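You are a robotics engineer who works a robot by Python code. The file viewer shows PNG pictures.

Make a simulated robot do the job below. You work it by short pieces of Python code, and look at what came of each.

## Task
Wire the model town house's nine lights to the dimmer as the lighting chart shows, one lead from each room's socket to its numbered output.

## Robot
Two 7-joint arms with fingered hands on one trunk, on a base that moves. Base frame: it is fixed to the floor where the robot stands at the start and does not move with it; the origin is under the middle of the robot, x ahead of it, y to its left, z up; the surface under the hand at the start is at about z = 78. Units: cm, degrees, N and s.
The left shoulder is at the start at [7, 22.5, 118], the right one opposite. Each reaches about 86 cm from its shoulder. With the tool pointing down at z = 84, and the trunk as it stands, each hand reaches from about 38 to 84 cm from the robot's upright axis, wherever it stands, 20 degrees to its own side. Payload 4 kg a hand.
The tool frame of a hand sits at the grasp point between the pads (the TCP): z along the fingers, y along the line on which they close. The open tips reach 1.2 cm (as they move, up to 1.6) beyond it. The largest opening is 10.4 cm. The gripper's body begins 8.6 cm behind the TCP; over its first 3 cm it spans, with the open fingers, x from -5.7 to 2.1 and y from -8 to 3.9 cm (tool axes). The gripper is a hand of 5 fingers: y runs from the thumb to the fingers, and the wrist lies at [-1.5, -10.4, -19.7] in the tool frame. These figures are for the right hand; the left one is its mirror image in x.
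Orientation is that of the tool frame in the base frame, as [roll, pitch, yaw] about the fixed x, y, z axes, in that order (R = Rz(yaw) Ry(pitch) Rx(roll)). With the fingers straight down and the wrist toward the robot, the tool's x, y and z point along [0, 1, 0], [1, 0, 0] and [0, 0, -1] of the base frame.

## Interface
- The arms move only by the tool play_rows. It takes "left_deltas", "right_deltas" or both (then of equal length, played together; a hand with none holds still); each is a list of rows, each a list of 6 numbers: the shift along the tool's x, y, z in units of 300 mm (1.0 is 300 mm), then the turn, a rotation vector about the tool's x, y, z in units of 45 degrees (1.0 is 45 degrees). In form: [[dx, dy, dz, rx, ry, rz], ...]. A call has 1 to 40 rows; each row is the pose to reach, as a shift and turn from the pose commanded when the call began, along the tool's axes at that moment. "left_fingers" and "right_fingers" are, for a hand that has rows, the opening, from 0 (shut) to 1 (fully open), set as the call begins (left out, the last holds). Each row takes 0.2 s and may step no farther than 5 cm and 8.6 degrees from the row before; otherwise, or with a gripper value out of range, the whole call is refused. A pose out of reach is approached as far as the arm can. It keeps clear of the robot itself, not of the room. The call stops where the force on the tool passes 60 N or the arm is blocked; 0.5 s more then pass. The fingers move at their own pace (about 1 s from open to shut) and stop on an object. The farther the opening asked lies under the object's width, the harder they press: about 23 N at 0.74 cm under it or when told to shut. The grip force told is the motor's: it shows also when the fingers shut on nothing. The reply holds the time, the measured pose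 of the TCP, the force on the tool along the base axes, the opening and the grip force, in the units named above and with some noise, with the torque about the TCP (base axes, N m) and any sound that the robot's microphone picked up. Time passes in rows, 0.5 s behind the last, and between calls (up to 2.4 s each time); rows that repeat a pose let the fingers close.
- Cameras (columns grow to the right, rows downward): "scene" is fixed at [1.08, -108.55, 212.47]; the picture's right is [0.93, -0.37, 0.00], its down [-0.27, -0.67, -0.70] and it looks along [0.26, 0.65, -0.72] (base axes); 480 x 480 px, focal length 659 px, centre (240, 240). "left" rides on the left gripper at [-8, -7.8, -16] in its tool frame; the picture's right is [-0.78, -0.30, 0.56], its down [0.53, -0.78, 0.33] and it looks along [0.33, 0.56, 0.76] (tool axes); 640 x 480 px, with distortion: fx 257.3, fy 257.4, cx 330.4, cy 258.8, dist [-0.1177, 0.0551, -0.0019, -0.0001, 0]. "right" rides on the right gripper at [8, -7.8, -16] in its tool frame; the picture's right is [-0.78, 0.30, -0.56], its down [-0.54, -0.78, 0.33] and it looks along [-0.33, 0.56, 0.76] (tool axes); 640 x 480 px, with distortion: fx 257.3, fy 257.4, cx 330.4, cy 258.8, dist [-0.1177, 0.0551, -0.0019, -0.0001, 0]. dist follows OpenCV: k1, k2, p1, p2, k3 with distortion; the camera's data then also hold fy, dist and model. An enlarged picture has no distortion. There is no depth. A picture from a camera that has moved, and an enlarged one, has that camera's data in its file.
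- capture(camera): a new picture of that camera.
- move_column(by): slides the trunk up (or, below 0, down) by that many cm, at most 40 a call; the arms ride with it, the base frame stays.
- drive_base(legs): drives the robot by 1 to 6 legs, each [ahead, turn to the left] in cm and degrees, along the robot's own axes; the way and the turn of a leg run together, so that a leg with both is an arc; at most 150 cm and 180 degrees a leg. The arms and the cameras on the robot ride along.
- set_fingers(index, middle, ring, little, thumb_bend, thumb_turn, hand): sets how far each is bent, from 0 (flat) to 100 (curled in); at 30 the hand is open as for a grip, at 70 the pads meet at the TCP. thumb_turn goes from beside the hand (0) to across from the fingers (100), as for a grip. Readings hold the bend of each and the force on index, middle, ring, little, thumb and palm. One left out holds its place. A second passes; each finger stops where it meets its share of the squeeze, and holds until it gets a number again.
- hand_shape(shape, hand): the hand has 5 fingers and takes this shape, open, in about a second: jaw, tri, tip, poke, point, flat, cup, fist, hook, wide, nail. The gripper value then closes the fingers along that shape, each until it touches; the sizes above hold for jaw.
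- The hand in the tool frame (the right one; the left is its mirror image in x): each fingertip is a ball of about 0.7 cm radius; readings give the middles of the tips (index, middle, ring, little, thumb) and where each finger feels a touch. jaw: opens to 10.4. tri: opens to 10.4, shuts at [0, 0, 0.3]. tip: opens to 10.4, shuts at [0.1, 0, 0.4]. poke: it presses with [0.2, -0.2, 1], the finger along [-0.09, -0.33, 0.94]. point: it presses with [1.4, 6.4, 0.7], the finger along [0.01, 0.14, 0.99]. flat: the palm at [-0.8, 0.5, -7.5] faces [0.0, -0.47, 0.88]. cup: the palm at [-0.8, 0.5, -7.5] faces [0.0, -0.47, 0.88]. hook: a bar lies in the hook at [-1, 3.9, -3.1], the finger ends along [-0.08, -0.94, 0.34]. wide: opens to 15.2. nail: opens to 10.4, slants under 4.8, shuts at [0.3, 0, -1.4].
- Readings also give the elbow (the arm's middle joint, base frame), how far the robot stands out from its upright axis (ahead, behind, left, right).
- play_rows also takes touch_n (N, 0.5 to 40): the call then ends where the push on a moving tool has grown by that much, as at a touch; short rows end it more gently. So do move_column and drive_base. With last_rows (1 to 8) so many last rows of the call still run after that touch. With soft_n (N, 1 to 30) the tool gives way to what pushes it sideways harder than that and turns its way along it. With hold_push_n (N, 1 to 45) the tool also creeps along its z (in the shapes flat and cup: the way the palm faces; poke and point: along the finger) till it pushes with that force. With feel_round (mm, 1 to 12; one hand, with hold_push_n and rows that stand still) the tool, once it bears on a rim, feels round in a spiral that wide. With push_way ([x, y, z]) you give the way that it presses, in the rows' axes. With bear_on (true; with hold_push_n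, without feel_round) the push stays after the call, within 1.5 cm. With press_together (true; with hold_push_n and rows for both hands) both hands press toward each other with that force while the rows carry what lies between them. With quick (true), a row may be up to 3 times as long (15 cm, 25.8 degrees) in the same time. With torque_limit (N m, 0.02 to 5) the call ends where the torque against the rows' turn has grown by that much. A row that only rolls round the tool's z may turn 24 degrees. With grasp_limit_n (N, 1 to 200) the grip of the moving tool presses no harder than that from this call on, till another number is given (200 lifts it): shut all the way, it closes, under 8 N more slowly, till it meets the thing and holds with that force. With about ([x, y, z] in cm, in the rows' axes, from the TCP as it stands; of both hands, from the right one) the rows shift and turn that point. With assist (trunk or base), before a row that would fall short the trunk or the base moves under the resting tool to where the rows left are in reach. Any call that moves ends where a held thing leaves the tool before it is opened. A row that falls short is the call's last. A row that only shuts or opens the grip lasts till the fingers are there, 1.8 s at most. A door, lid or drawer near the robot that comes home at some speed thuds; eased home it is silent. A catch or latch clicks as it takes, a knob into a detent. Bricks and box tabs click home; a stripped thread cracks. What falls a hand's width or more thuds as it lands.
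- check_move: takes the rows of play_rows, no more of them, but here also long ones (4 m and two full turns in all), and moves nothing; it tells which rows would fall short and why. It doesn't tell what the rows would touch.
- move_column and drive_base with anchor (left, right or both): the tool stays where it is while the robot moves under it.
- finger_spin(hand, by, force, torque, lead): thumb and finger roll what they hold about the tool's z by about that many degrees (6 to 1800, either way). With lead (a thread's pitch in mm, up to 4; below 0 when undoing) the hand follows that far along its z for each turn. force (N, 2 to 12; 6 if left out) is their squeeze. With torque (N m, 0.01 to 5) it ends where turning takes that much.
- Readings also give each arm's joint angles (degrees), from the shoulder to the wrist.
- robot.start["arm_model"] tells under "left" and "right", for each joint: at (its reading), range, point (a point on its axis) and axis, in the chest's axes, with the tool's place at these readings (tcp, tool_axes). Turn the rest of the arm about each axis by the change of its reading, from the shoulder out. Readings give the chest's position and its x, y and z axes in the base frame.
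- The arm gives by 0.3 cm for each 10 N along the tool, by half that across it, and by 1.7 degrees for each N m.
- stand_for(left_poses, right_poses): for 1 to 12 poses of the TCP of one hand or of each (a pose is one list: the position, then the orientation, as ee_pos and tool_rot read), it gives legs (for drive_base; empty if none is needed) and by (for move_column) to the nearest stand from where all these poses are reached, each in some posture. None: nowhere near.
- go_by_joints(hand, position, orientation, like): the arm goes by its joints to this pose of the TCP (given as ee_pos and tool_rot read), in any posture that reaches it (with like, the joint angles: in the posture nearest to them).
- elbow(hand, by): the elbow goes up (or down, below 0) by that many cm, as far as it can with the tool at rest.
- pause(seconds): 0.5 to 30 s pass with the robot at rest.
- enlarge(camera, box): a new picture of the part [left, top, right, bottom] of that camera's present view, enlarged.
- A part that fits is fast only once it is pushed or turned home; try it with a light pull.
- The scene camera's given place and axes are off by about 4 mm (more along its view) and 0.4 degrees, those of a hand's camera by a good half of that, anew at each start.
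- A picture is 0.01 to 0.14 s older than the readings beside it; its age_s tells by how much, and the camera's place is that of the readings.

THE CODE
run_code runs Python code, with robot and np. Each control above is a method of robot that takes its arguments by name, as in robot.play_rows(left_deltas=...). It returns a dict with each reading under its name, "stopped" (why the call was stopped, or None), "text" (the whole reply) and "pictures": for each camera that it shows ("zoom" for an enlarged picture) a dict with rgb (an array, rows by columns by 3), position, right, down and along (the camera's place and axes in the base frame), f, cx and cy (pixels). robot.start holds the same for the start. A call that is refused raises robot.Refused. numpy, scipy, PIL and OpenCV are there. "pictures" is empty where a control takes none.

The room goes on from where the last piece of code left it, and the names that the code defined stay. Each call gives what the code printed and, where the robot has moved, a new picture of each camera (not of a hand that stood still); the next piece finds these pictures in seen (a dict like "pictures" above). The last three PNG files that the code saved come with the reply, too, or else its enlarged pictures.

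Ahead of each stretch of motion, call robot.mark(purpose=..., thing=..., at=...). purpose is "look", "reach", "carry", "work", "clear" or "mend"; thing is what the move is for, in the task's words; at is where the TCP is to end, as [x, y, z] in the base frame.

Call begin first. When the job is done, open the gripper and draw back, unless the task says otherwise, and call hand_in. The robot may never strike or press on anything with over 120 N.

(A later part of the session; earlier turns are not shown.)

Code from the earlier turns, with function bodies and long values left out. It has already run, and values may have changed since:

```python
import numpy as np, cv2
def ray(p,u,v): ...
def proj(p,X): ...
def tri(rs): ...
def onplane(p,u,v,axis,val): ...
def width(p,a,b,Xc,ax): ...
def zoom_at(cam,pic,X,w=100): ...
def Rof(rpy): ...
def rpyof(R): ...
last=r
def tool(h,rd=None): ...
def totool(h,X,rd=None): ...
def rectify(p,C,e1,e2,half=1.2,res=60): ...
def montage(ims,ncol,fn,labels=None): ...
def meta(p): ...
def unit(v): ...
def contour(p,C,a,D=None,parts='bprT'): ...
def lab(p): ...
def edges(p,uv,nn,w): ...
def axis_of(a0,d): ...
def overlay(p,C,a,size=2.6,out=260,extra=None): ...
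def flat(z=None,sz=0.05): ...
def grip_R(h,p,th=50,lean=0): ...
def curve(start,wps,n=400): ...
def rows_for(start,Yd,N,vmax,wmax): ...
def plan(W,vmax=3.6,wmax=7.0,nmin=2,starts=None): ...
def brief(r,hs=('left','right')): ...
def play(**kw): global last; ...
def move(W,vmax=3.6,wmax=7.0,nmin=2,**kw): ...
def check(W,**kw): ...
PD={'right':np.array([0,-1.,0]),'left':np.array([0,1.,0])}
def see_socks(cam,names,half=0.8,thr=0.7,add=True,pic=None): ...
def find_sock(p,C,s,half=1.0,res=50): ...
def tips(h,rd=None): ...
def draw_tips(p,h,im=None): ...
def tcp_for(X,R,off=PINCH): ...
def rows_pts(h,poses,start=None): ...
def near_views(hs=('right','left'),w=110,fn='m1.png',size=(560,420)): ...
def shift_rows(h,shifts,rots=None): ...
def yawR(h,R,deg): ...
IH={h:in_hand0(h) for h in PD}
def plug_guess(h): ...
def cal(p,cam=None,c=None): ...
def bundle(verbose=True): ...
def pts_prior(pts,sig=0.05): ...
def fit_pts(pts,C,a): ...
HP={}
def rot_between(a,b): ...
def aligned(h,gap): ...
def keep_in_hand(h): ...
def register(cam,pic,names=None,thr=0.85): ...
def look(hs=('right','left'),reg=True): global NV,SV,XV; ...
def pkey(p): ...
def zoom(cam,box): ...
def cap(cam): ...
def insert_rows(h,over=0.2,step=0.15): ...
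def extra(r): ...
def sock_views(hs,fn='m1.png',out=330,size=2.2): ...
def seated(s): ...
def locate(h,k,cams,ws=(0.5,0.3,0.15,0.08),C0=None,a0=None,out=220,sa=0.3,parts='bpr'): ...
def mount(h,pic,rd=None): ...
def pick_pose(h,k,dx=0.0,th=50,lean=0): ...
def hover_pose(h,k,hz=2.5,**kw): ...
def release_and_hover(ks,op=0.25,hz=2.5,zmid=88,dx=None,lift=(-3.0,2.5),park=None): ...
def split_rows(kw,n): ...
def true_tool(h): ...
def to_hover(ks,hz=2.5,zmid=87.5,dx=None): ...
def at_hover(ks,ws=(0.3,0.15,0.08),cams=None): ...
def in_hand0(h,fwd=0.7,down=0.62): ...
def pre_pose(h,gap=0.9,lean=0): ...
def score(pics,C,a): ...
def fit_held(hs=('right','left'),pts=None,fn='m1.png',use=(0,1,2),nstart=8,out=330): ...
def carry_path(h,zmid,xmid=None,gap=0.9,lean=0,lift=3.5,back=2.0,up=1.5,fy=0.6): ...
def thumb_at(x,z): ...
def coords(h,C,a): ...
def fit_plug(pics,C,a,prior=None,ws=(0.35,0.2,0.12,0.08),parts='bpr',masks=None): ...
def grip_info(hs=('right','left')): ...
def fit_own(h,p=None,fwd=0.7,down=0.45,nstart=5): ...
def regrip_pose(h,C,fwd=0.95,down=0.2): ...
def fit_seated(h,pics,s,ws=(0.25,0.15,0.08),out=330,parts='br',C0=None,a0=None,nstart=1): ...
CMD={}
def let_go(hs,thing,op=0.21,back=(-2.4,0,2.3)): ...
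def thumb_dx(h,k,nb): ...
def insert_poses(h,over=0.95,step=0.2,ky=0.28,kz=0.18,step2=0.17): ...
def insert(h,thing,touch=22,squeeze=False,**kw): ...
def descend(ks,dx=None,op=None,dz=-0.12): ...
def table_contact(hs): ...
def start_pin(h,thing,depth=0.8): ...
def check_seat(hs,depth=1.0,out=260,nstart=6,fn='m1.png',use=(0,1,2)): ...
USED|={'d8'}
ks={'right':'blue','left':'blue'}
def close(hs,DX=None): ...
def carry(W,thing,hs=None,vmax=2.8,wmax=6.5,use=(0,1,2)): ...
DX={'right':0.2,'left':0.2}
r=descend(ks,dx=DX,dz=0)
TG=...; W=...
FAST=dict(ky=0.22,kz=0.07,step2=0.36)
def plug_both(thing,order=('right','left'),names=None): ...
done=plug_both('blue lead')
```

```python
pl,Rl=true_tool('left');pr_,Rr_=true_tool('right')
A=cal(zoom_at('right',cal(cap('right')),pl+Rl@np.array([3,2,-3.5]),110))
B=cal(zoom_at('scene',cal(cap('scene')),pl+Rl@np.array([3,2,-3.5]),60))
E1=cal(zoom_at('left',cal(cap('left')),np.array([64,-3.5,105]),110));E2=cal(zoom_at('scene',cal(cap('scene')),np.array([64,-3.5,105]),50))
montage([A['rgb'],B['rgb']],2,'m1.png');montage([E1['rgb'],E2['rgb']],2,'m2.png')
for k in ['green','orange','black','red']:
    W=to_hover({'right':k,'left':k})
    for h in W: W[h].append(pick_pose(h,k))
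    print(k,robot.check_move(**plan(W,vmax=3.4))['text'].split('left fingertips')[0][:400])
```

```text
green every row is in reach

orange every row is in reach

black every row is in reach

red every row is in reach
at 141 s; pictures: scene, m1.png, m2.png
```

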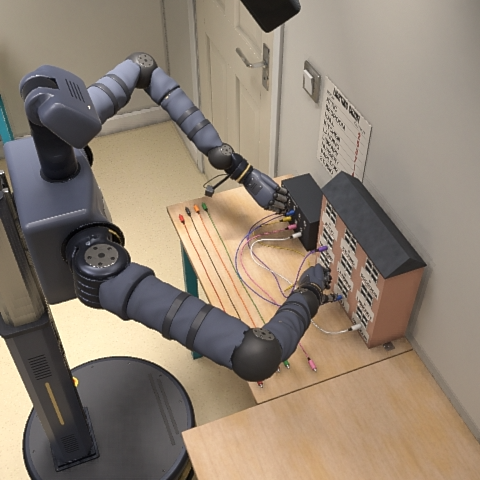

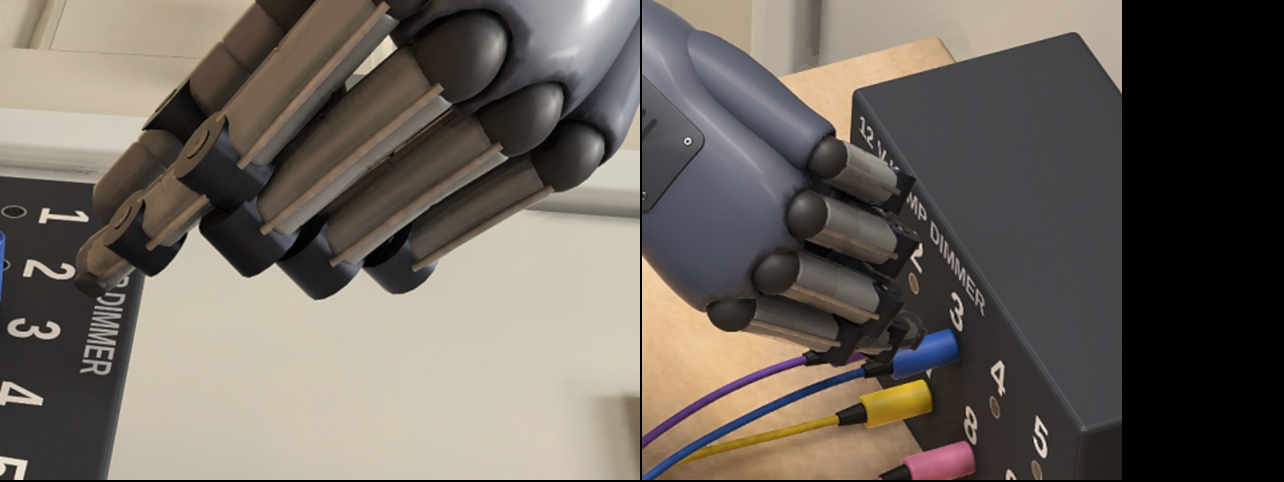

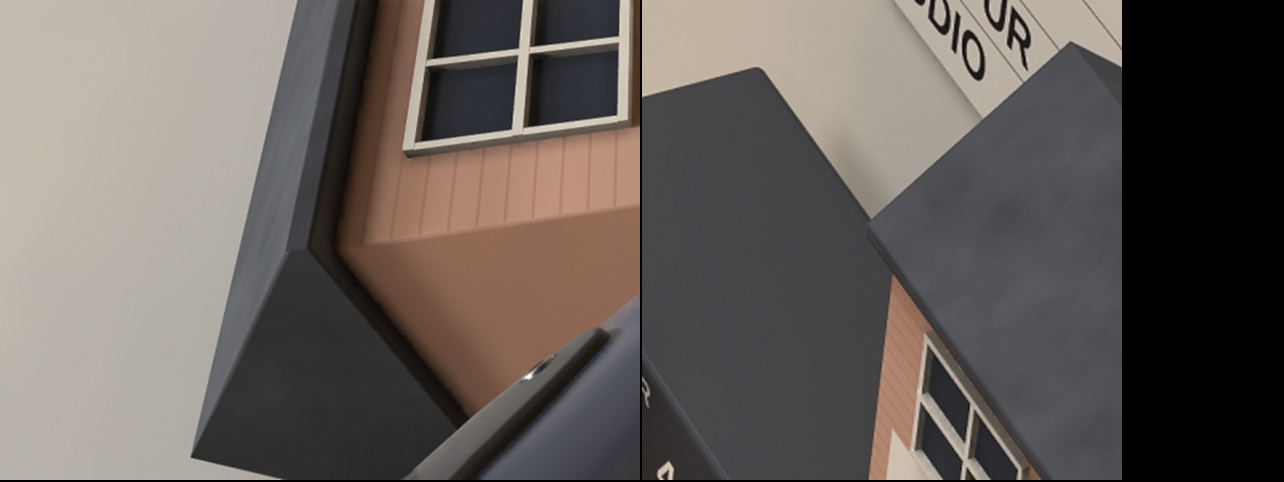

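```python
print('eave low',tri([ray(E1,309,248),ray(E2,868-642,237)]),'eave up',tri([ray(E1,289,251),ray(E2,868-642,224)]))
for nm,a_,b_ in [('little PIP',(402,262),(902-642,186)),('ring PIP',(318,262),(907-642,250)),('middle PIP',(247,240),(888-642,300))]:
    X,e=tri([ray(A,*a_),ray(B,*b_)]);print(nm,X-pl,e)
    yy=X[1]
    print('   front edge',onplane(A,*{'little PIP':(400,293),'ring PIP':(320,299),'middle PIP':(247,277)}[nm],1,yy)-pl)
```

```text
eave low (array([ 63.81,  -3.17, 105.03]), [0.04, 0.04]) eave up (array([ 63.8 ,  -3.12, 105.37]), [0.01, 0.01])
little PIP [-0.26 -1.86  6.67] [0.11, 0.11]
   front edge [ 0.36 -1.86  6.86]
ring PIP [-0.49 -2.85  4.7 ] [0.18, 0.18]
   front edge [ 0.19 -2.85  4.99]
middle PIP [-1.16 -3.22  2.95] [0.07, 0.07]
   front edge [-0.36 -3.22  3.18]
at 141 s; pictures: none, as the robot has not moved
```

```python
def insert(h,thing,touch=22,limit=20,**kw):
    robot.mark(purpose='work',thing=thing,at=aligned(h,-1.0)[0].tolist())
    rows,d=insert_poses(h,**kw);CMD[h]=true_tool(h)[0]+d
    r=play(**{h+'_deltas':rows},touch_n=touch,grasp_limit_n=limit);brief(r,[h]);extra(r);grip_info([h])
    return 'snap' in r['text']
def let_go(hs,thing,op=0.19,back=(-2.4,0,2.3)):
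    d={}
    for h in hs:
        d[h]=true_tool(h)[0]-CMD[h];d[h][2]=min(d[h][2],0.1)
    robot.mark(purpose='clear',thing=thing,at=(tool(hs[0])[0]+back).tolist())
    kw={}
    for h in hs:
        kw[h+'_deltas']=shift_rows(h,[d[h]+np.array(back)*f for f in (0,0.1,0.45,0.85,1.0)]);kw[h+'_fingers']=op
    r=play(**kw);print('let go',hs,r['stopped'],[l for l in r['text'].split('\n') if 'heard' in l])
def plug_both(thing,order=('right','left'),**kw):
    done=[]
    for h in order:
        nm=(TG[h]+' socket') if TG[h][0]!='d' else 'output '+TG[h][1]
        if insert(h,thing+' into '+nm,**{**FAST,**kw}): done.append(h);USED.add(TG[h]);let_go([h],thing)
        else: break
    print('snapped',done)
    if len(done)==len(order): check_seat(list(order),nstart=2,out=200)
    else: check_seat([h for h in order if h not in done][:1],0.55,out=300,nstart=10)
    return done
FWD=0.85
ks={'right':'green','left':'green'};W=to_hover(ks,dx={'right':0.2,'left':0.2})
W['left'][0]=(W['left'][0][0]+[0,1.5,0],W['left'][0][1])
robot.mark(purpose='reach',thing='green lead',at=pick_pose('right','green')[0].tolist())
r=move(W,vmax=3.4,left_fingers=0.155,right_fingers=0.155);brief(r);extra(r)
at_hover(ks)
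```

```text
t 145.0 stopped None out [48.3, 27.0, 49.6, 50.7]
left [44.1, 28.33, 81.46] [-179.9, -49.8, 89.7] F [0.1, 0.6, 0.0] w 1.31 g 0.1 ff [0.0, 0.0, 0.0, 0.1, 0.0, 0.0] idx [0.07 1.5  0.47] th [ 0.02 -1.6   0.26] q [71, 40, -115, 119, 16, -111, 73]
right [43.99, -29.2, 81.37] [-179.3, 49.9, 90.8] F [-0.5, -0.2, 0.6] w 1.49 g 0.0 ff [0.1, 0.1, 0.0, 0.1, 0.0, 0.0] idx [0.   1.51 0.37] th [-0.01 -1.59  0.39] q [68, 42, -112, 120, 13, -110, 69]
[] None None
reg right ['STUDIO', 'BEDROOM', 'LANDING', 'LIBRARY'] [ 0.03 -0.    0.04 -0.04  0.01 -0.01] max res 0.4
right green [ 43.77 -29.77  78.57] [-0. -1. -0.] moved [-0.16 -0.   -0.01] q 0.94
   true-read [-0.09  0.05 -0.04] to go [-0.13  0.23 -2.4 ]
reg left ['d1'] [ 0.06 -0.02  0.    0.01  0.02  0.02] max res 0.1
left green [43.81 29.02 78.58] [-0.  1. -0.] moved [-0.13  0.05  0.  ] q 1.00
   true-read [-0.04  0.   -0.  ] to go [-0.25 -0.16 -2.53]
at 145 s; pictures: scene, right, left, m1.png
```

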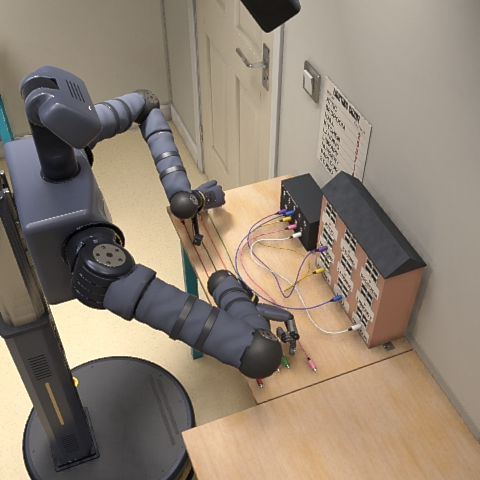

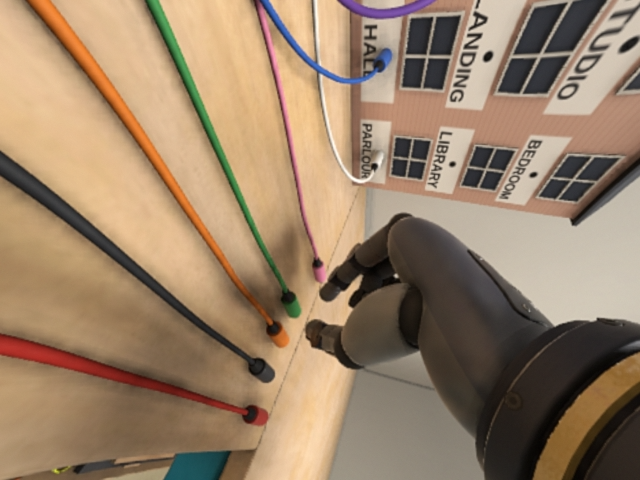

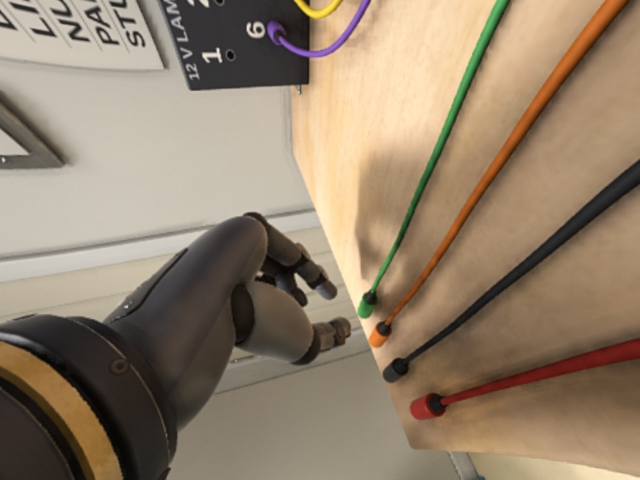

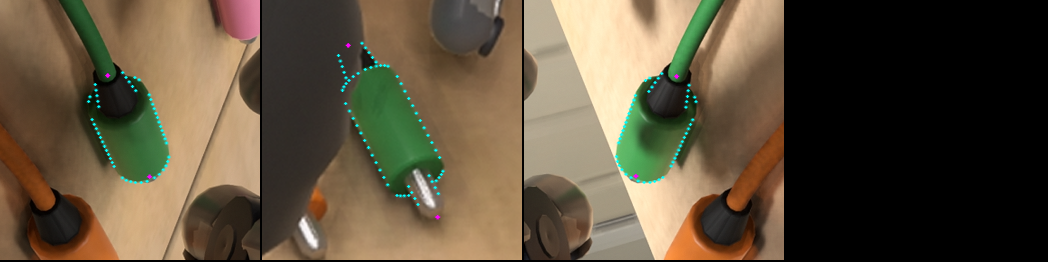

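```python
DX={'right':0.3,'left':0.3}
r=descend(ks,dx=DX,dz=0)
if table_contact(list(ks)) and close(list(ks),DX):
    TG={'right':'ATTIC','left':'d2'}
    for h in PD: IH[h]=in_hand0(h,0.8,0.5)
    W={'right':carry_path('right',93,50,up=0.0,back=2.5),'left':carry_path('left',88,50,up=1.0)}
    carry(W,'green lead',vmax=3.2)
else: NV=near_views()
```

```text
t 147.3 stopped None out [48.4, 27.0, 48.7, 49.7]
right [44.1, -28.83, 79.04] [-180.0, 50.1, 89.8] F [-1.0, -0.2, 0.4] w 1.49 g 0.1 ff [0.3, 0.0, 0.0, 0.1, 0.4, 0.0] idx [0.   1.51 0.37] th [-0.11 -1.67  0.27] q [66, 40, -113, 115, 12, -109, 72]
left [44.23, 27.94, 79.22] [180.0, -49.8, 89.8] F [1.1, 0.8, 0.2] w 1.59 g 0.1 ff [0.6, 0.1, 0.0, 0.1, 0.7, 0.0] idx [-0.04  1.52  0.48] th [ 0.19 -1.62  0.35] q [69, 38, -117, 115, 15, -109, 75]
[] [[-0.3, 1.63, 1.12], None, None, None, [-0.26, -2.06, 1.21]] [None, None, None, None, [0.23, -1.9, 1.07]]
t 148.4 stopped None out [48.2, 27.0, 48.8, 49.7]
right [43.95, -28.81, 79.09] [179.7, 50.1, 89.6] F [0.5, 0.7, 3.6] w 1.17 g 6.7 ff [6.9, 0.0, 0.1, 0.1, 5.3, 0.1] idx [0.06 1.08 0.28] th [-0.08 -1.11  0.14] q [66, 40, -113, 116, 12, -109, 72]
left [44.02, 27.91, 79.11] [179.8, -49.9, 89.7] F [1.4, 0.0, 2.3] w 0.73 g 5.8 ff [7.6, 0.0, 0.0, 0.0, 5.1, 0.1] idx [-0.12  1.13  0.37] th [-0.09 -1.06  0.31] q [69, 38, -117, 115, 15, -109, 75]
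right tips apart 2.19 | f0 N 6.9 down 44 fwd 15 deg | f4 N 5.3 down 32 fwd 4 deg
left tips apart 2.19 | f0 N 7.6 down 43 fwd 38 deg | f4 N 5.1 down 11 fwd 12 deg
grip ok True
t 152.6 stopped None out [62.2, 27.0, 54.1, 51.4]
right [60.52, -8.64, 98.63] [-180.0, 51.6, -178.4] F [-0.4, -1.0, -0.6] w 1.03 g 4.8 ff [3.5, 0.1, 0.0, 0.0, 3.7, 0.0] idx [0.1  1.11 0.45] th [ 0.09 -1.14  0.17] q [108, 43, -124, 110, 28, -16, 10]
left [60.58, 14.65, 85.71] [-180.0, -51.6, -1.4] F [-0.3, -0.1, -1.4] w 0.72 g 4.7 ff [4.1, 0.0, 0.1, 0.0, 4.0, 0.1] idx [-0.04  0.97  0.39] th [-0.09 -1.06  0.31] q [86, 49, -119, 102, -13, -9, 34]
[] [[-0.19, 0.63, 0.57], None, None, None, [-0.2, -0.65, 0.4]] [[0.22, 0.58, 0.51], None, None, None, [0.17, -0.59, 0.44]]
right tips apart 2.25 | f0 N 3.5 down 14 fwd -3 deg | f4 N 3.7 down 23 fwd 16 deg
left tips apart 2.03 | f0 N 4.1 down 34 fwd 7 deg | f4 N 4.0 down 19 fwd -0 deg
reg right ['d1', 'd2', 'd4', 'd5', 'STUDIO', 'LANDING'] [ 0.11 -0.01  0.1  -0.04  0.01 -0.04] max res 0.7
reg left ['d1', 'd5', 'ATTIC', 'STUDIO', 'BEDROOM', 'LIBRARY'] [ 0.04 -0.   -0.03  0.01  0.02 -0.01] max res 0.4
right a [1.   0.01 0.06] q 0.98 tip-socket [-0.81  0.04 -0.04] in hand [-0.08  0.02  0.91] [-0.66 -0.01  0.75] scores [35.3, 35.2, 35.0, 34.9, 31.3]
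left a [1.   0.   0.05] q 0.94 tip-socket [-0.59  0.4   0.1 ] in hand [0.24 0.01 1.05] [ 0.66 -0.03  0.75] scores [30.4, 30.3, 30.3, 29.8, 29.6]
right fwd 0.75 side 0.02 down 0.52 yaw -0.8 pitch -1.6
left fwd 0.96 side 0.01 down 0.49 yaw -1.6 pitch -1.0
at 153 s; pictures: scene, right, left, m1.png
```

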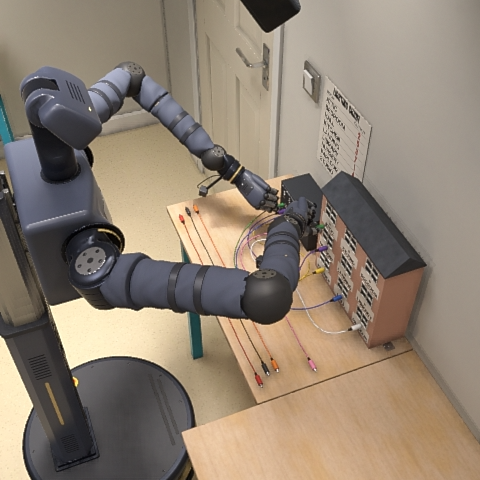

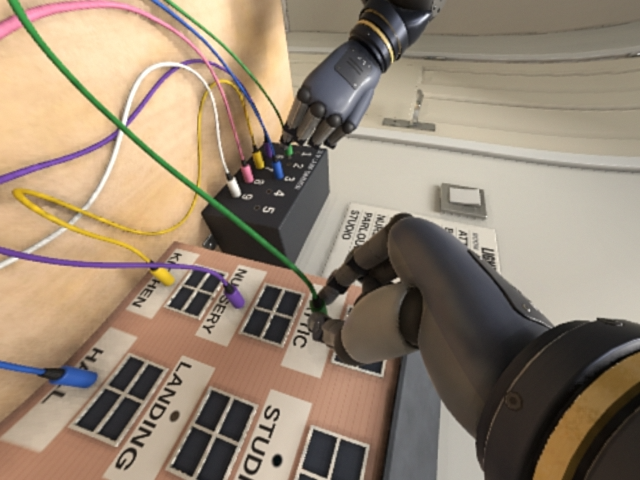

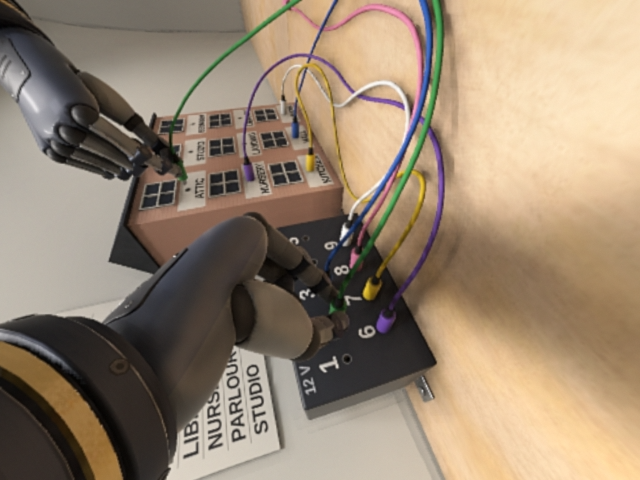

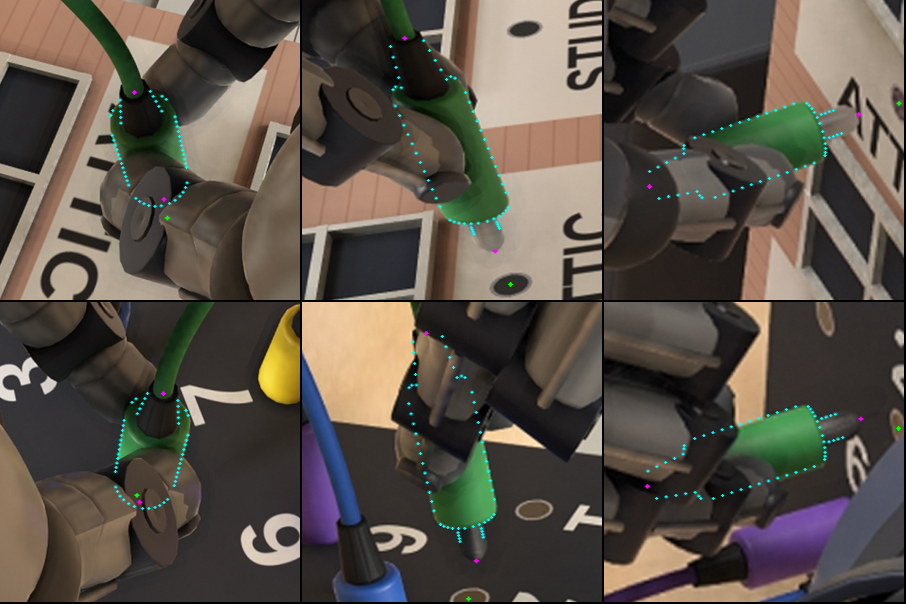

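```python
done=plug_both('green lead')
```

```text
t 155.1 stopped None out [64.3, 27.0, 54.1, 48.8]
right [62.92, -8.71, 99.39] [-179.9, 48.6, -178.8] F [-1.8, 1.9, 4.8] w 0.73 g 20.2 ff [0.1, 0.1, 0.0, 0.0, 0.1, 0.0] idx [0.26 0.52 0.19] th [ 0.09 -0.41  0.02] q [115, 36, -132, 103, 38, -8, 10]
['heard: snap'] [[-0.21, 0.63, 0.52], None, None, None, [-0.15, -0.67, 0.38]] None
right tips apart 0.93
let go ['right'] None []
t 159.0 stopped None out [64.0, 27.0, 52.6, 49.7]
left [62.47, 14.47, 85.95] [179.8, -48.7, -1.7] F [-9.6, -2.4, 1.3] w 0.63 g 20.1 ff [19.9, 0.0, 0.1, 0.1, 18.0, 0.0] idx [-0.27  0.93  0.43] th [-0.22 -0.84  0.23] q [90, 45, -122, 96, -8, -4, 35]
['heard: snap'] [[-0.33, 0.68, 0.44], None, None, None, [-0.27, -0.56, 0.43]] None
left tips apart 1.77 | f0 N 19.9 down 12 fwd -7 deg | f4 N 18.0 down 31 fwd 23 deg
let go ['left'] None []
snapped ['right', 'left']
reg right ['d1', 'd4', 'd5', 'STUDIO', 'LANDING'] [ 0.05 -0.05  0.06  0.02  0.06  0.03] max res 0.3
reg left ['d1', 'd4', 'd5', 'STUDIO', 'BEDROOM', 'LANDING', 'LIBRARY'] [ 0.16  0.07 -0.1   0.01  0.02 -0.02] max res 0.7
ATTIC front-socket [-0.   -0.01 -0.04] axis [1.   0.   0.07] q 0.97
   fwd 2.77 side -0.07 down 3.18 yaw -0.8 pitch -5.9
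d2 front-socket [ 0.05  0.02 -0.  ] axis [ 1.   -0.01  0.01] q 0.93
   fwd 3.37 side -0.10 down 2.72 yaw -0.9 pitch -1.6
at 160 s; pictures: scene, right, left, m1.png
```

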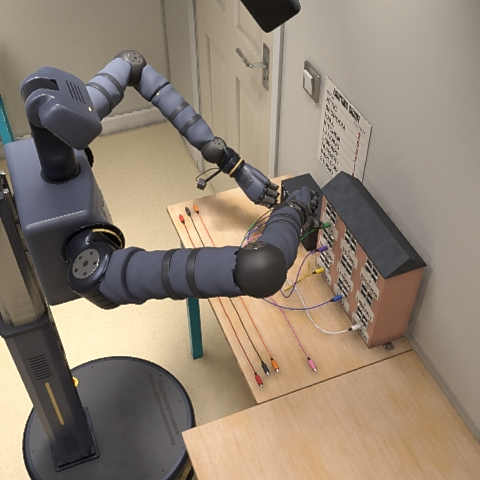

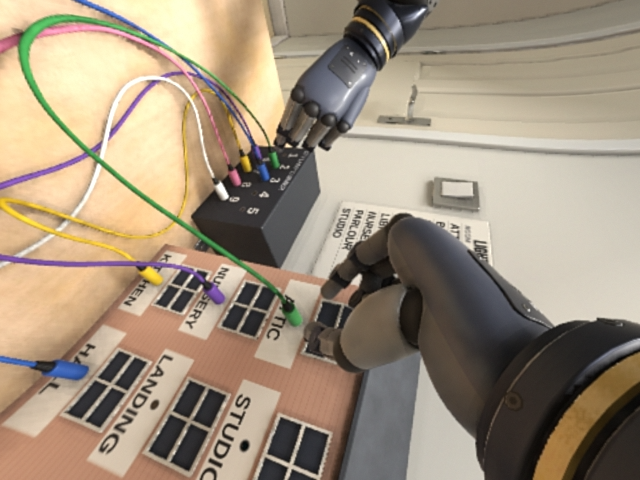

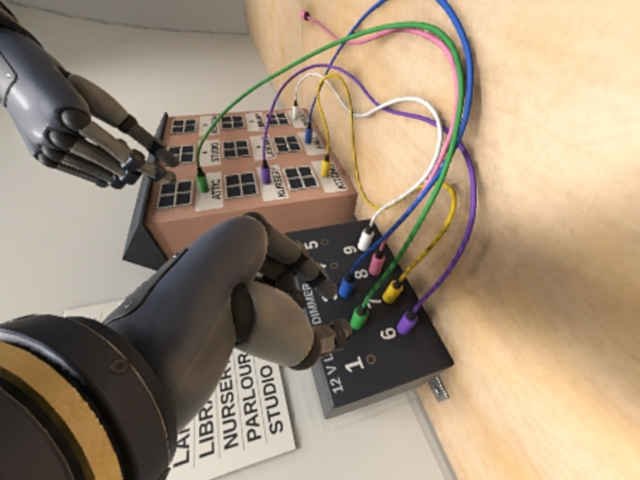

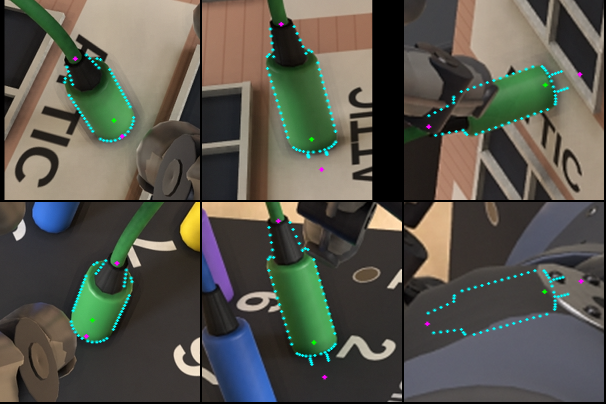

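```python
ks={'right':'orange','left':'orange'};W=to_hover(ks,dx={'right':0.15,'left':0.15})
W['right'][0]=(W['right'][0][0]+[0,-2,0],W['right'][0][1]);W['left'][0]=(W['left'][0][0]+[0,1.5,0],W['left'][0][1])
print(robot.check_move(**plan(W,vmax=3.6))['text'].split('left fingertips')[0][:300])
robot.mark(purpose='reach',thing='orange lead',at=pick_pose('right','orange')[0].tolist())
r=move(W,vmax=3.6,left_fingers=0.155,right_fingers=0.155);brief(r);extra(r)
at_hover(ks,cams={'right':['right']})
```

```text
every row is in reach

t 164.1 stopped None out [45.6, 27.0, 50.2, 50.2]
left [41.32, 28.17, 81.5] [-179.6, -49.8, 89.2] F [-1.0, 0.5, 0.0] w 1.51 g 0.0 ff [0.0, 0.0, 0.0, 0.1, 0.1, 0.1] idx [0.03 1.51 0.4 ] th [ 0.03 -1.57  0.34] q [68, 41, -114, 124, 13, -115, 73]
right [41.37, -29.03, 81.45] [179.5, 49.9, 89.5] F [0.3, 0.2, 0.4] w 1.4 g 0.1 ff [0.1, 0.1, 0.1, 0.1, 0.0, 0.1] idx [0.1 1.5 0.4] th [ 0.03 -1.59  0.27] q [72, 41, -120, 123, 16, -113, 78]
[] None None
reg right ['STUDIO', 'BEDROOM', 'LANDING', 'LIBRARY'] [-0.    0.14  0.   -0.06  0.01  0.04] max res 0.2
right orange [ 41.01 -29.8   78.58] [-0.01 -1.   -0.  ] moved [-0.2  -0.03  0.  ] q 1.00
   true-read [-0.03 -0.02 -0.13] to go [-0.32  0.1  -2.4 ]
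reg left ['d1'] [ 0.12 -0.01  0.04 -0.01  0.05  0.04] max res 0.1
left orange [41.09 29.01 78.58] [0. 1. 0.] moved [-0.14  0.03  0.  ] q 1.00
   true-read [-0.04  0.1  -0.09] to go [-0.19 -0.11 -2.48]
at 164 s; pictures: scene, right, left, m1.png
```

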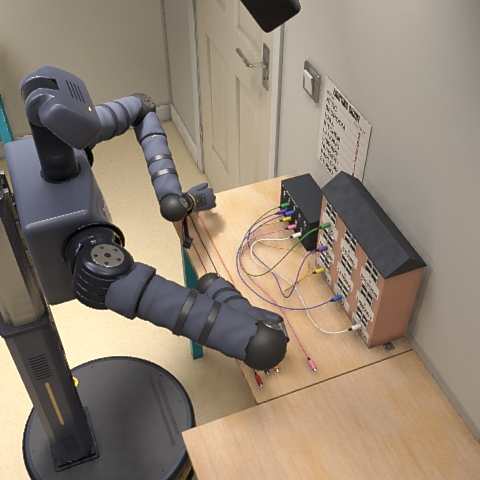

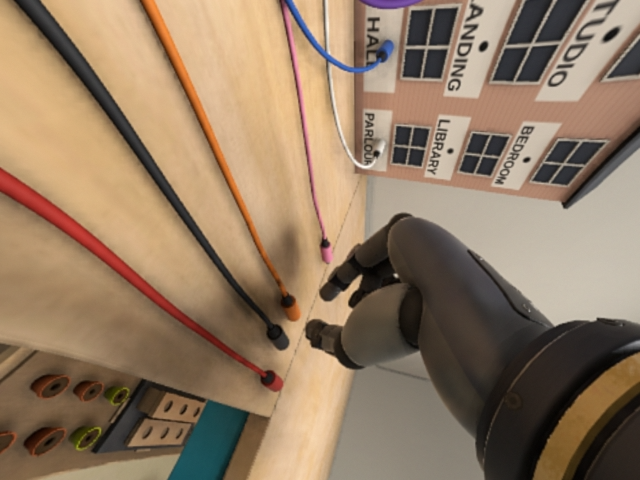

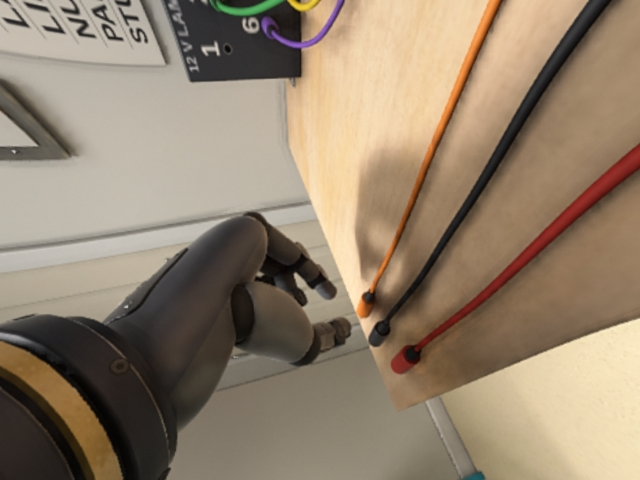

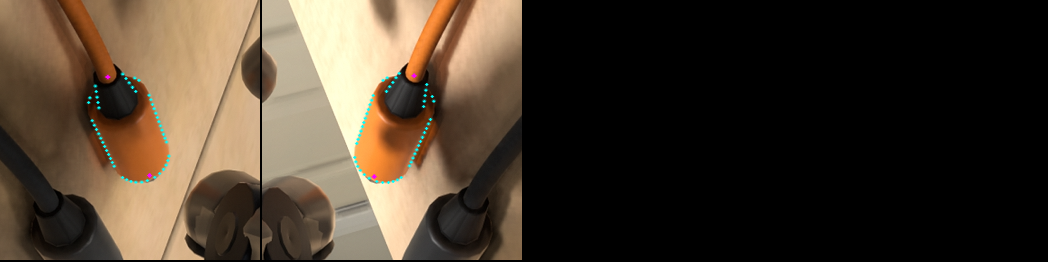

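```python
DX={'right':0.35,'left':0.3}
r=descend(ks,dx=DX,dz=0)
if table_contact(list(ks)) and close(list(ks),DX):
    TG={'right':'LANDING','left':'d1'}
    for h in PD: IH[h]=in_hand0(h,0.82,0.5)
    W={'right':carry_path('right',91.5,48.5,up=0.6,back=2.5,lift=5,fy=0.45),'left':carry_path('left',90,48.5,up=1.0,lift=5,fy=0.45)}
    carry(W,'orange lead',vmax=3.2)
else: NV=near_views()
```

```text
t 166.0 stopped None out [45.7, 27.0, 49.3, 49.6]
right [41.46, -28.97, 79.07] [-179.9, 50.0, 90.0] F [-0.7, 0.3, 3.9] w 1.41 g 0.1 ff [3.1, 0.1, 0.0, 0.0, 0.8, 0.1] idx [0.1 1.5 0.4] th [ 0.03 -1.59  0.27] q [69, 39, -120, 119, 14, -111, 78]
left [41.5, 27.86, 79.2] [179.4, -50.2, 90.4] F [1.5, 0.9, 0.2] w 1.51 g 0.0 ff [0.1, 0.0, 0.0, 0.0, 0.4, 0.0] idx [0.03 1.51 0.4 ] th [ 0.03 -1.57  0.34] q [65, 39, -116, 119, 12, -113, 76]
[] [None, None, None, None, [-0.25, -2.02, 0.99]] [[0.31, 1.71, 1.26], None, None, None, [0.3, -1.81, 1.09]]
left finger 4 touches at z 78.36
at 166 s; pictures: scene, right, left, m1.png
```

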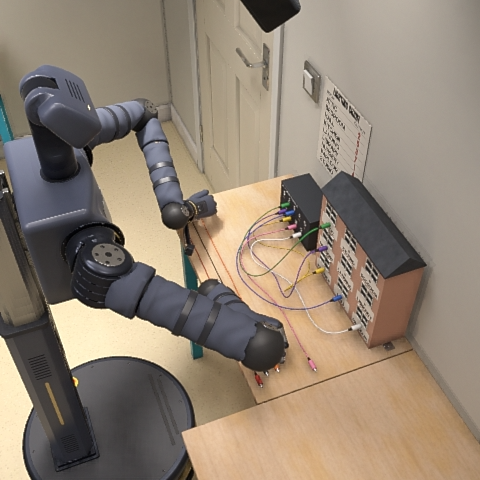

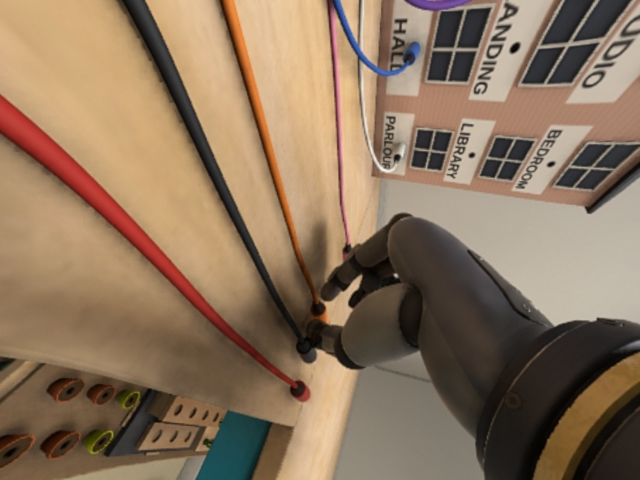

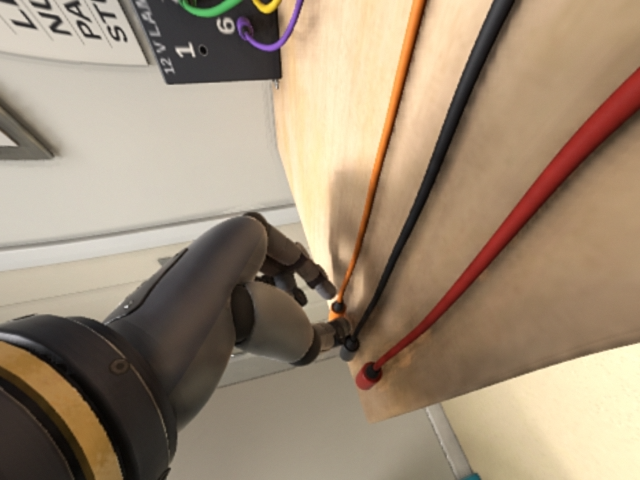

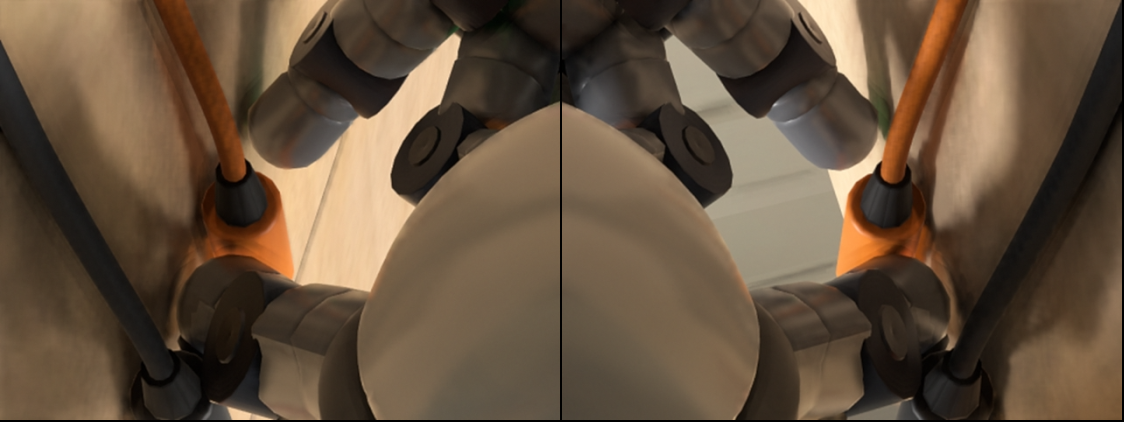

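```python
if close(list(ks),DX):
    TG={'right':'LANDING','left':'d1'}
    for h in PD: IH[h]=in_hand0(h,0.82,0.5)
    W={'right':carry_path('right',91.5,48.5,up=0.6,back=2.5,lift=5,fy=0.45),'left':carry_path('left',90,48.5,up=1.0,lift=5,fy=0.45)}
    carry(W,'orange lead',vmax=3.2)
```

```text
t 167.8 stopped None out [45.6, 27.0, 49.3, 49.6]
right [41.4, -28.81, 79.12] [180.0, 49.8, 89.9] F [1.5, -0.2, 4.6] w 0.61 g 6.0 ff [9.1, 0.0, 0.1, 0.0, 6.1, 0.0] idx [0.05 1.18 0.52] th [-0.11 -1.11  0.3 ] q [69, 39, -120, 120, 14, -112, 79]
left [41.46, 28.03, 79.01] [179.0, -50.2, 90.6] F [2.5, -0.8, 3.0] w 0.88 g 6.1 ff [8.0, 0.1, 0.0, 0.1, 4.7, 0.0] idx [-0.16  1.    0.46] th [ 0.05 -1.07  0.28] q [65, 39, -116, 119, 11, -113, 76]
right tips apart 2.29 | f0 N 9.1 down 49 fwd 26 deg | f4 N 6.1 down 19 fwd -9 deg
left tips apart 2.07 | f0 N 8.0 down 69 fwd 60 deg | f4 N 4.7 down 22 fwd 5 deg
grip ok True
t 171.9 stopped None out [62.0, 27.0, 55.7, 56.5]
right [60.41, -18.77, 90.5] [-179.4, 51.5, -178.0] F [0.1, -1.0, 0.2] w 0.23 g 4.3 ff [4.7, 0.1, 0.0, 0.1, 4.9, 0.0] idx [0.05 1.18 0.52] th [ 0.11 -1.15  0.29] q [97, 55, -126, 105, 3, -4, 20]
left [60.46, 17.84, 85.52] [179.8, -51.2, -1.7] F [0.6, -1.2, -0.1] w 0.78 g 4.9 ff [3.8, 0.1, 0.0, 0.1, 4.0, 0.0] idx [-0.16  1.    0.46] th [ 0.05 -1.07  0.28] q [85, 54, -118, 100, -14, -4, 32]
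[] [[-0.17, 0.56, 0.52], None, None, None, [-0.22, -0.47, 0.37]] [[0.25, 0.57, 0.49], None, None, None, [0.17, -0.39, 0.48]]
right tips apart 2.33 | f0 N 4.7 down 12 fwd -14 deg | f4 N 4.9 down 12 fwd 8 deg
left tips apart 2.07 | f0 N 3.8 down 6 fwd 5 deg | f4 N 4.0 down 24 fwd -10 deg
reg right ['d4', 'd5', 'LIBRARY'] [ 0.03  0.01  0.09 -0.02 -0.   -0.02] max res 0.4
reg left ['d4', 'd5', 'STUDIO'] [ 0.07 -0.06  0.    0.    0.02 -0.07] max res 0.3
right a [ 1.   -0.07  0.06] q 0.93 tip-socket [-0.92 -0.26 -0.  ] in hand [-0.05 -0.02  1.02] [-0.66 -0.09  0.74] scores [36.4, 36.2, 35.8, 34.9, 34.8]
left a [ 1.   -0.04  0.04] q 0.90 tip-socket [-0.88  0.03 -0.05] in hand [0.19 0.11 1.01] [0.65 0.01 0.76] scores [40.1, 40.0, 39.2, 36.0, 28.2]
right fwd 0.81 side -0.02 down 0.62 yaw -5.3 pitch -1.7
left fwd 0.89 side 0.11 down 0.51 yaw 0.6 pitch -0.8
at 172 s; pictures: scene, right, left, m1.png
```

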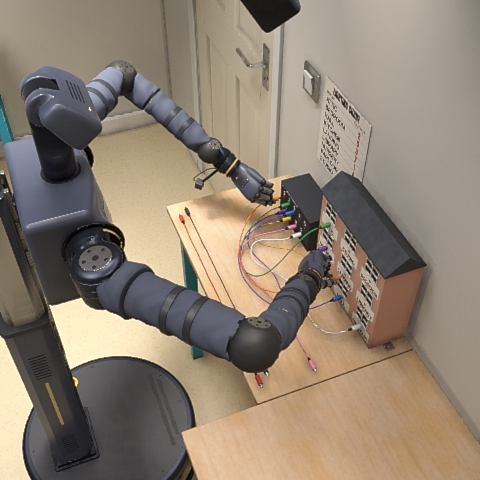

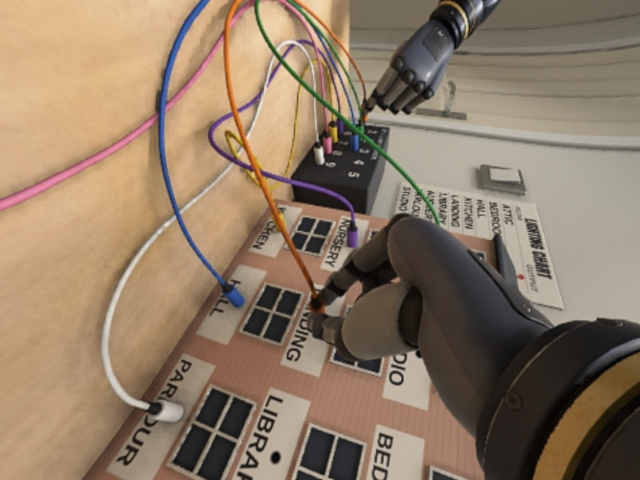

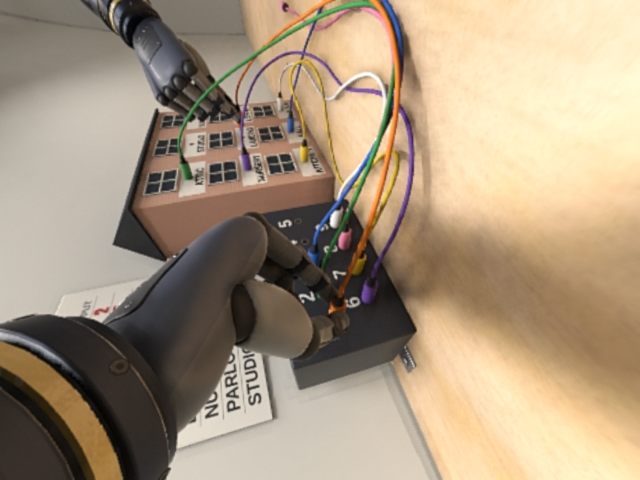

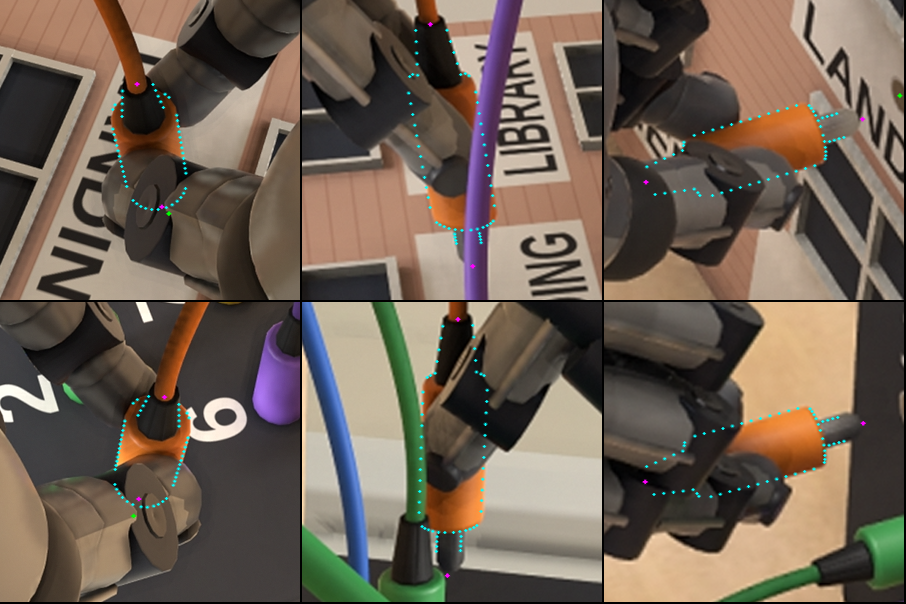

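```python
done=plug_both('orange lead')
```

```text
t 174.4 stopped None out [64.2, 27.0, 55.8, 54.5]
right [62.56, -18.8, 90.6] [179.8, 47.6, -174.6] F [-9.7, 1.7, 2.2] w 0.17 g 19.7 ff [19.2, 0.0, 0.0, 0.1, 18.2, 0.0] idx [0.05 0.99 0.53] th [ 0.24 -0.82  0.31] q [102, 49, -132, 96, 6, 8, 23]
['heard: snap'] [[-0.22, 0.61, 0.53], None, None, None, [-0.17, -0.46, 0.4]] [[0.21, 0.65, 0.57], None, None, None, [0.35, -0.37, 0.36]]
right tips apart 1.81 | f0 N 19.2 down 24 fwd -12 deg | f4 N 18.2 down 15 fwd -4 deg
let go ['right'] None []
t 178.4 stopped None out [64.1, 27.0, 54.3, 55.9]
left [62.7, 17.8, 86.1] [179.3, -48.7, 0.7] F [-10.1, -1.9, 0.9] w 0.69 g 19.5 ff [19.1, 0.0, 0.0, 0.0, 16.2, 0.1] idx [-0.13  0.83  0.26] th [-0.07 -1.04  0.31] q [89, 49, -121, 96, -9, -2, 34]
['heard: snap'] [[-0.19, 0.58, 0.45], None, None, None, [-0.35, -0.58, 0.41]] None
left tips apart 1.87 | f0 N 19.1 down 34 fwd 23 deg | f4 N 16.2 down 31 fwd -13 deg
let go ['left'] None []
snapped ['right', 'left']
reg right ['d4', 'd5', 'LIBRARY'] [ 0.06  0.01  0.05 -0.02  0.02 -0.  ] max res 0.2
reg left ['d4', 'd5', 'STUDIO', 'LIBRARY'] [ 0.13  0.05 -0.05  0.03  0.06  0.01] max res 0.5
LANDING front-socket [ 0.04 -0.01 -0.02] axis [1.   0.01 0.02] q 0.98
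   fwd 3.25 side -0.03 down 2.92 yaw -4.5 pitch -3.3
d1 front-socket [0.03 0.03 0.02] axis [ 1.   -0.02 -0.03] q 0.98
   fwd 3.20 side 0.07 down 3.09 yaw 1.7 pitch 0.8
at 180 s; pictures: scene, right, left, m1.png
```

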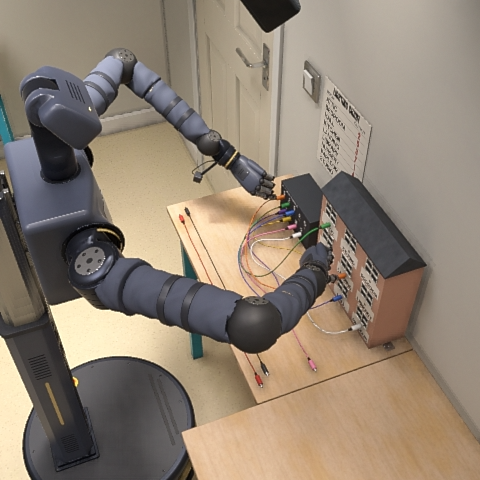

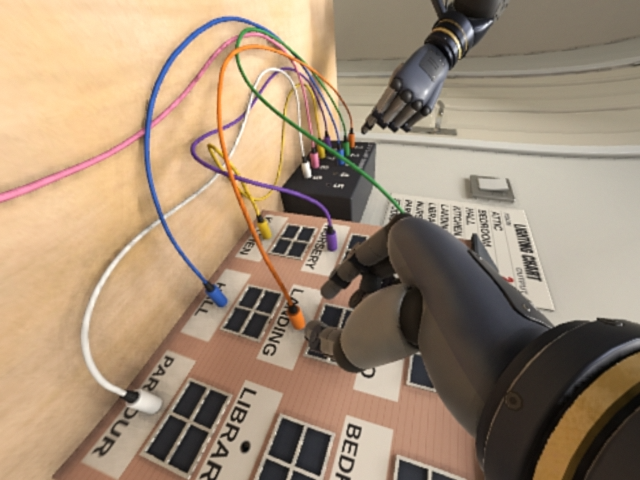

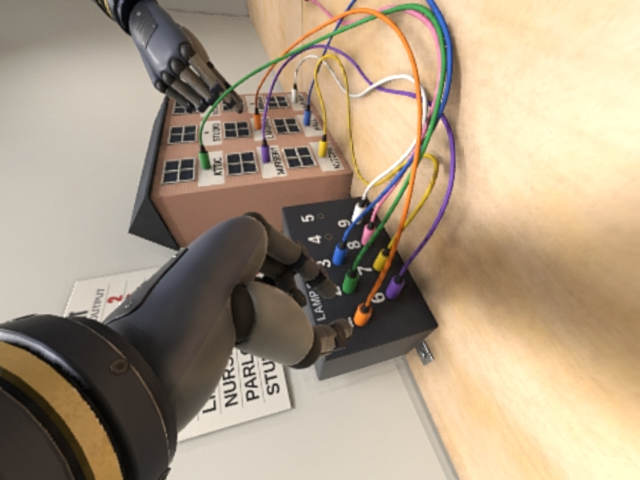

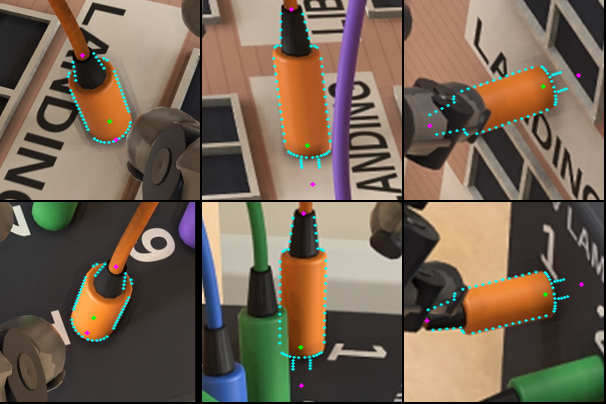

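```python
ims=locate('right','pink',['scene'],ws=(0.5,0.3,0.15,0.08))
ks={'right':'pink'};W=to_hover(ks)
W['right'][0]=(W['right'][0][0]+[0,-1.5,0],W['right'][0][1])
robot.mark(purpose='reach',thing='pink lead',at=pick_pose('right','pink')[0].tolist())
r=move(W,vmax=3.4,right_fingers=0.155);brief(r,['right']);extra(r)
at_hover(ks)
```

```text
right pink [ 49.38 -32.97  78.57] [ 0.02 -1.    0.  ] moved [ 0.  0. -0.] q 1.00
t 183.5 stopped None out [61.6, 27.0, 55.6, 51.7]
right [49.26, -32.2, 81.5] [179.7, 49.9, 90.7] F [-0.4, -0.4, -0.8] w 1.56 g 0.1 ff [0.0, 0.0, 0.0, 0.0, 0.0, 0.0] idx [0.11 1.35 0.35] th [-0.01 -1.65  0.28] q [73, 44, -113, 112, 14, -99, 66]
[] None None
reg right ['BEDROOM', 'LIBRARY'] [ 0.06  0.05 -0.   -0.02  0.02  0.01] max res 0.1
right pink [ 49.39 -32.99  78.57] [ 0.02 -1.   -0.  ] moved [ 0.   -0.01 -0.  ] q 0.95
   true-read [ 0.07 -0.08 -0.06] to go [ 0.04  0.15 -2.52]
at 183 s; pictures: scene, right, m1.png
```

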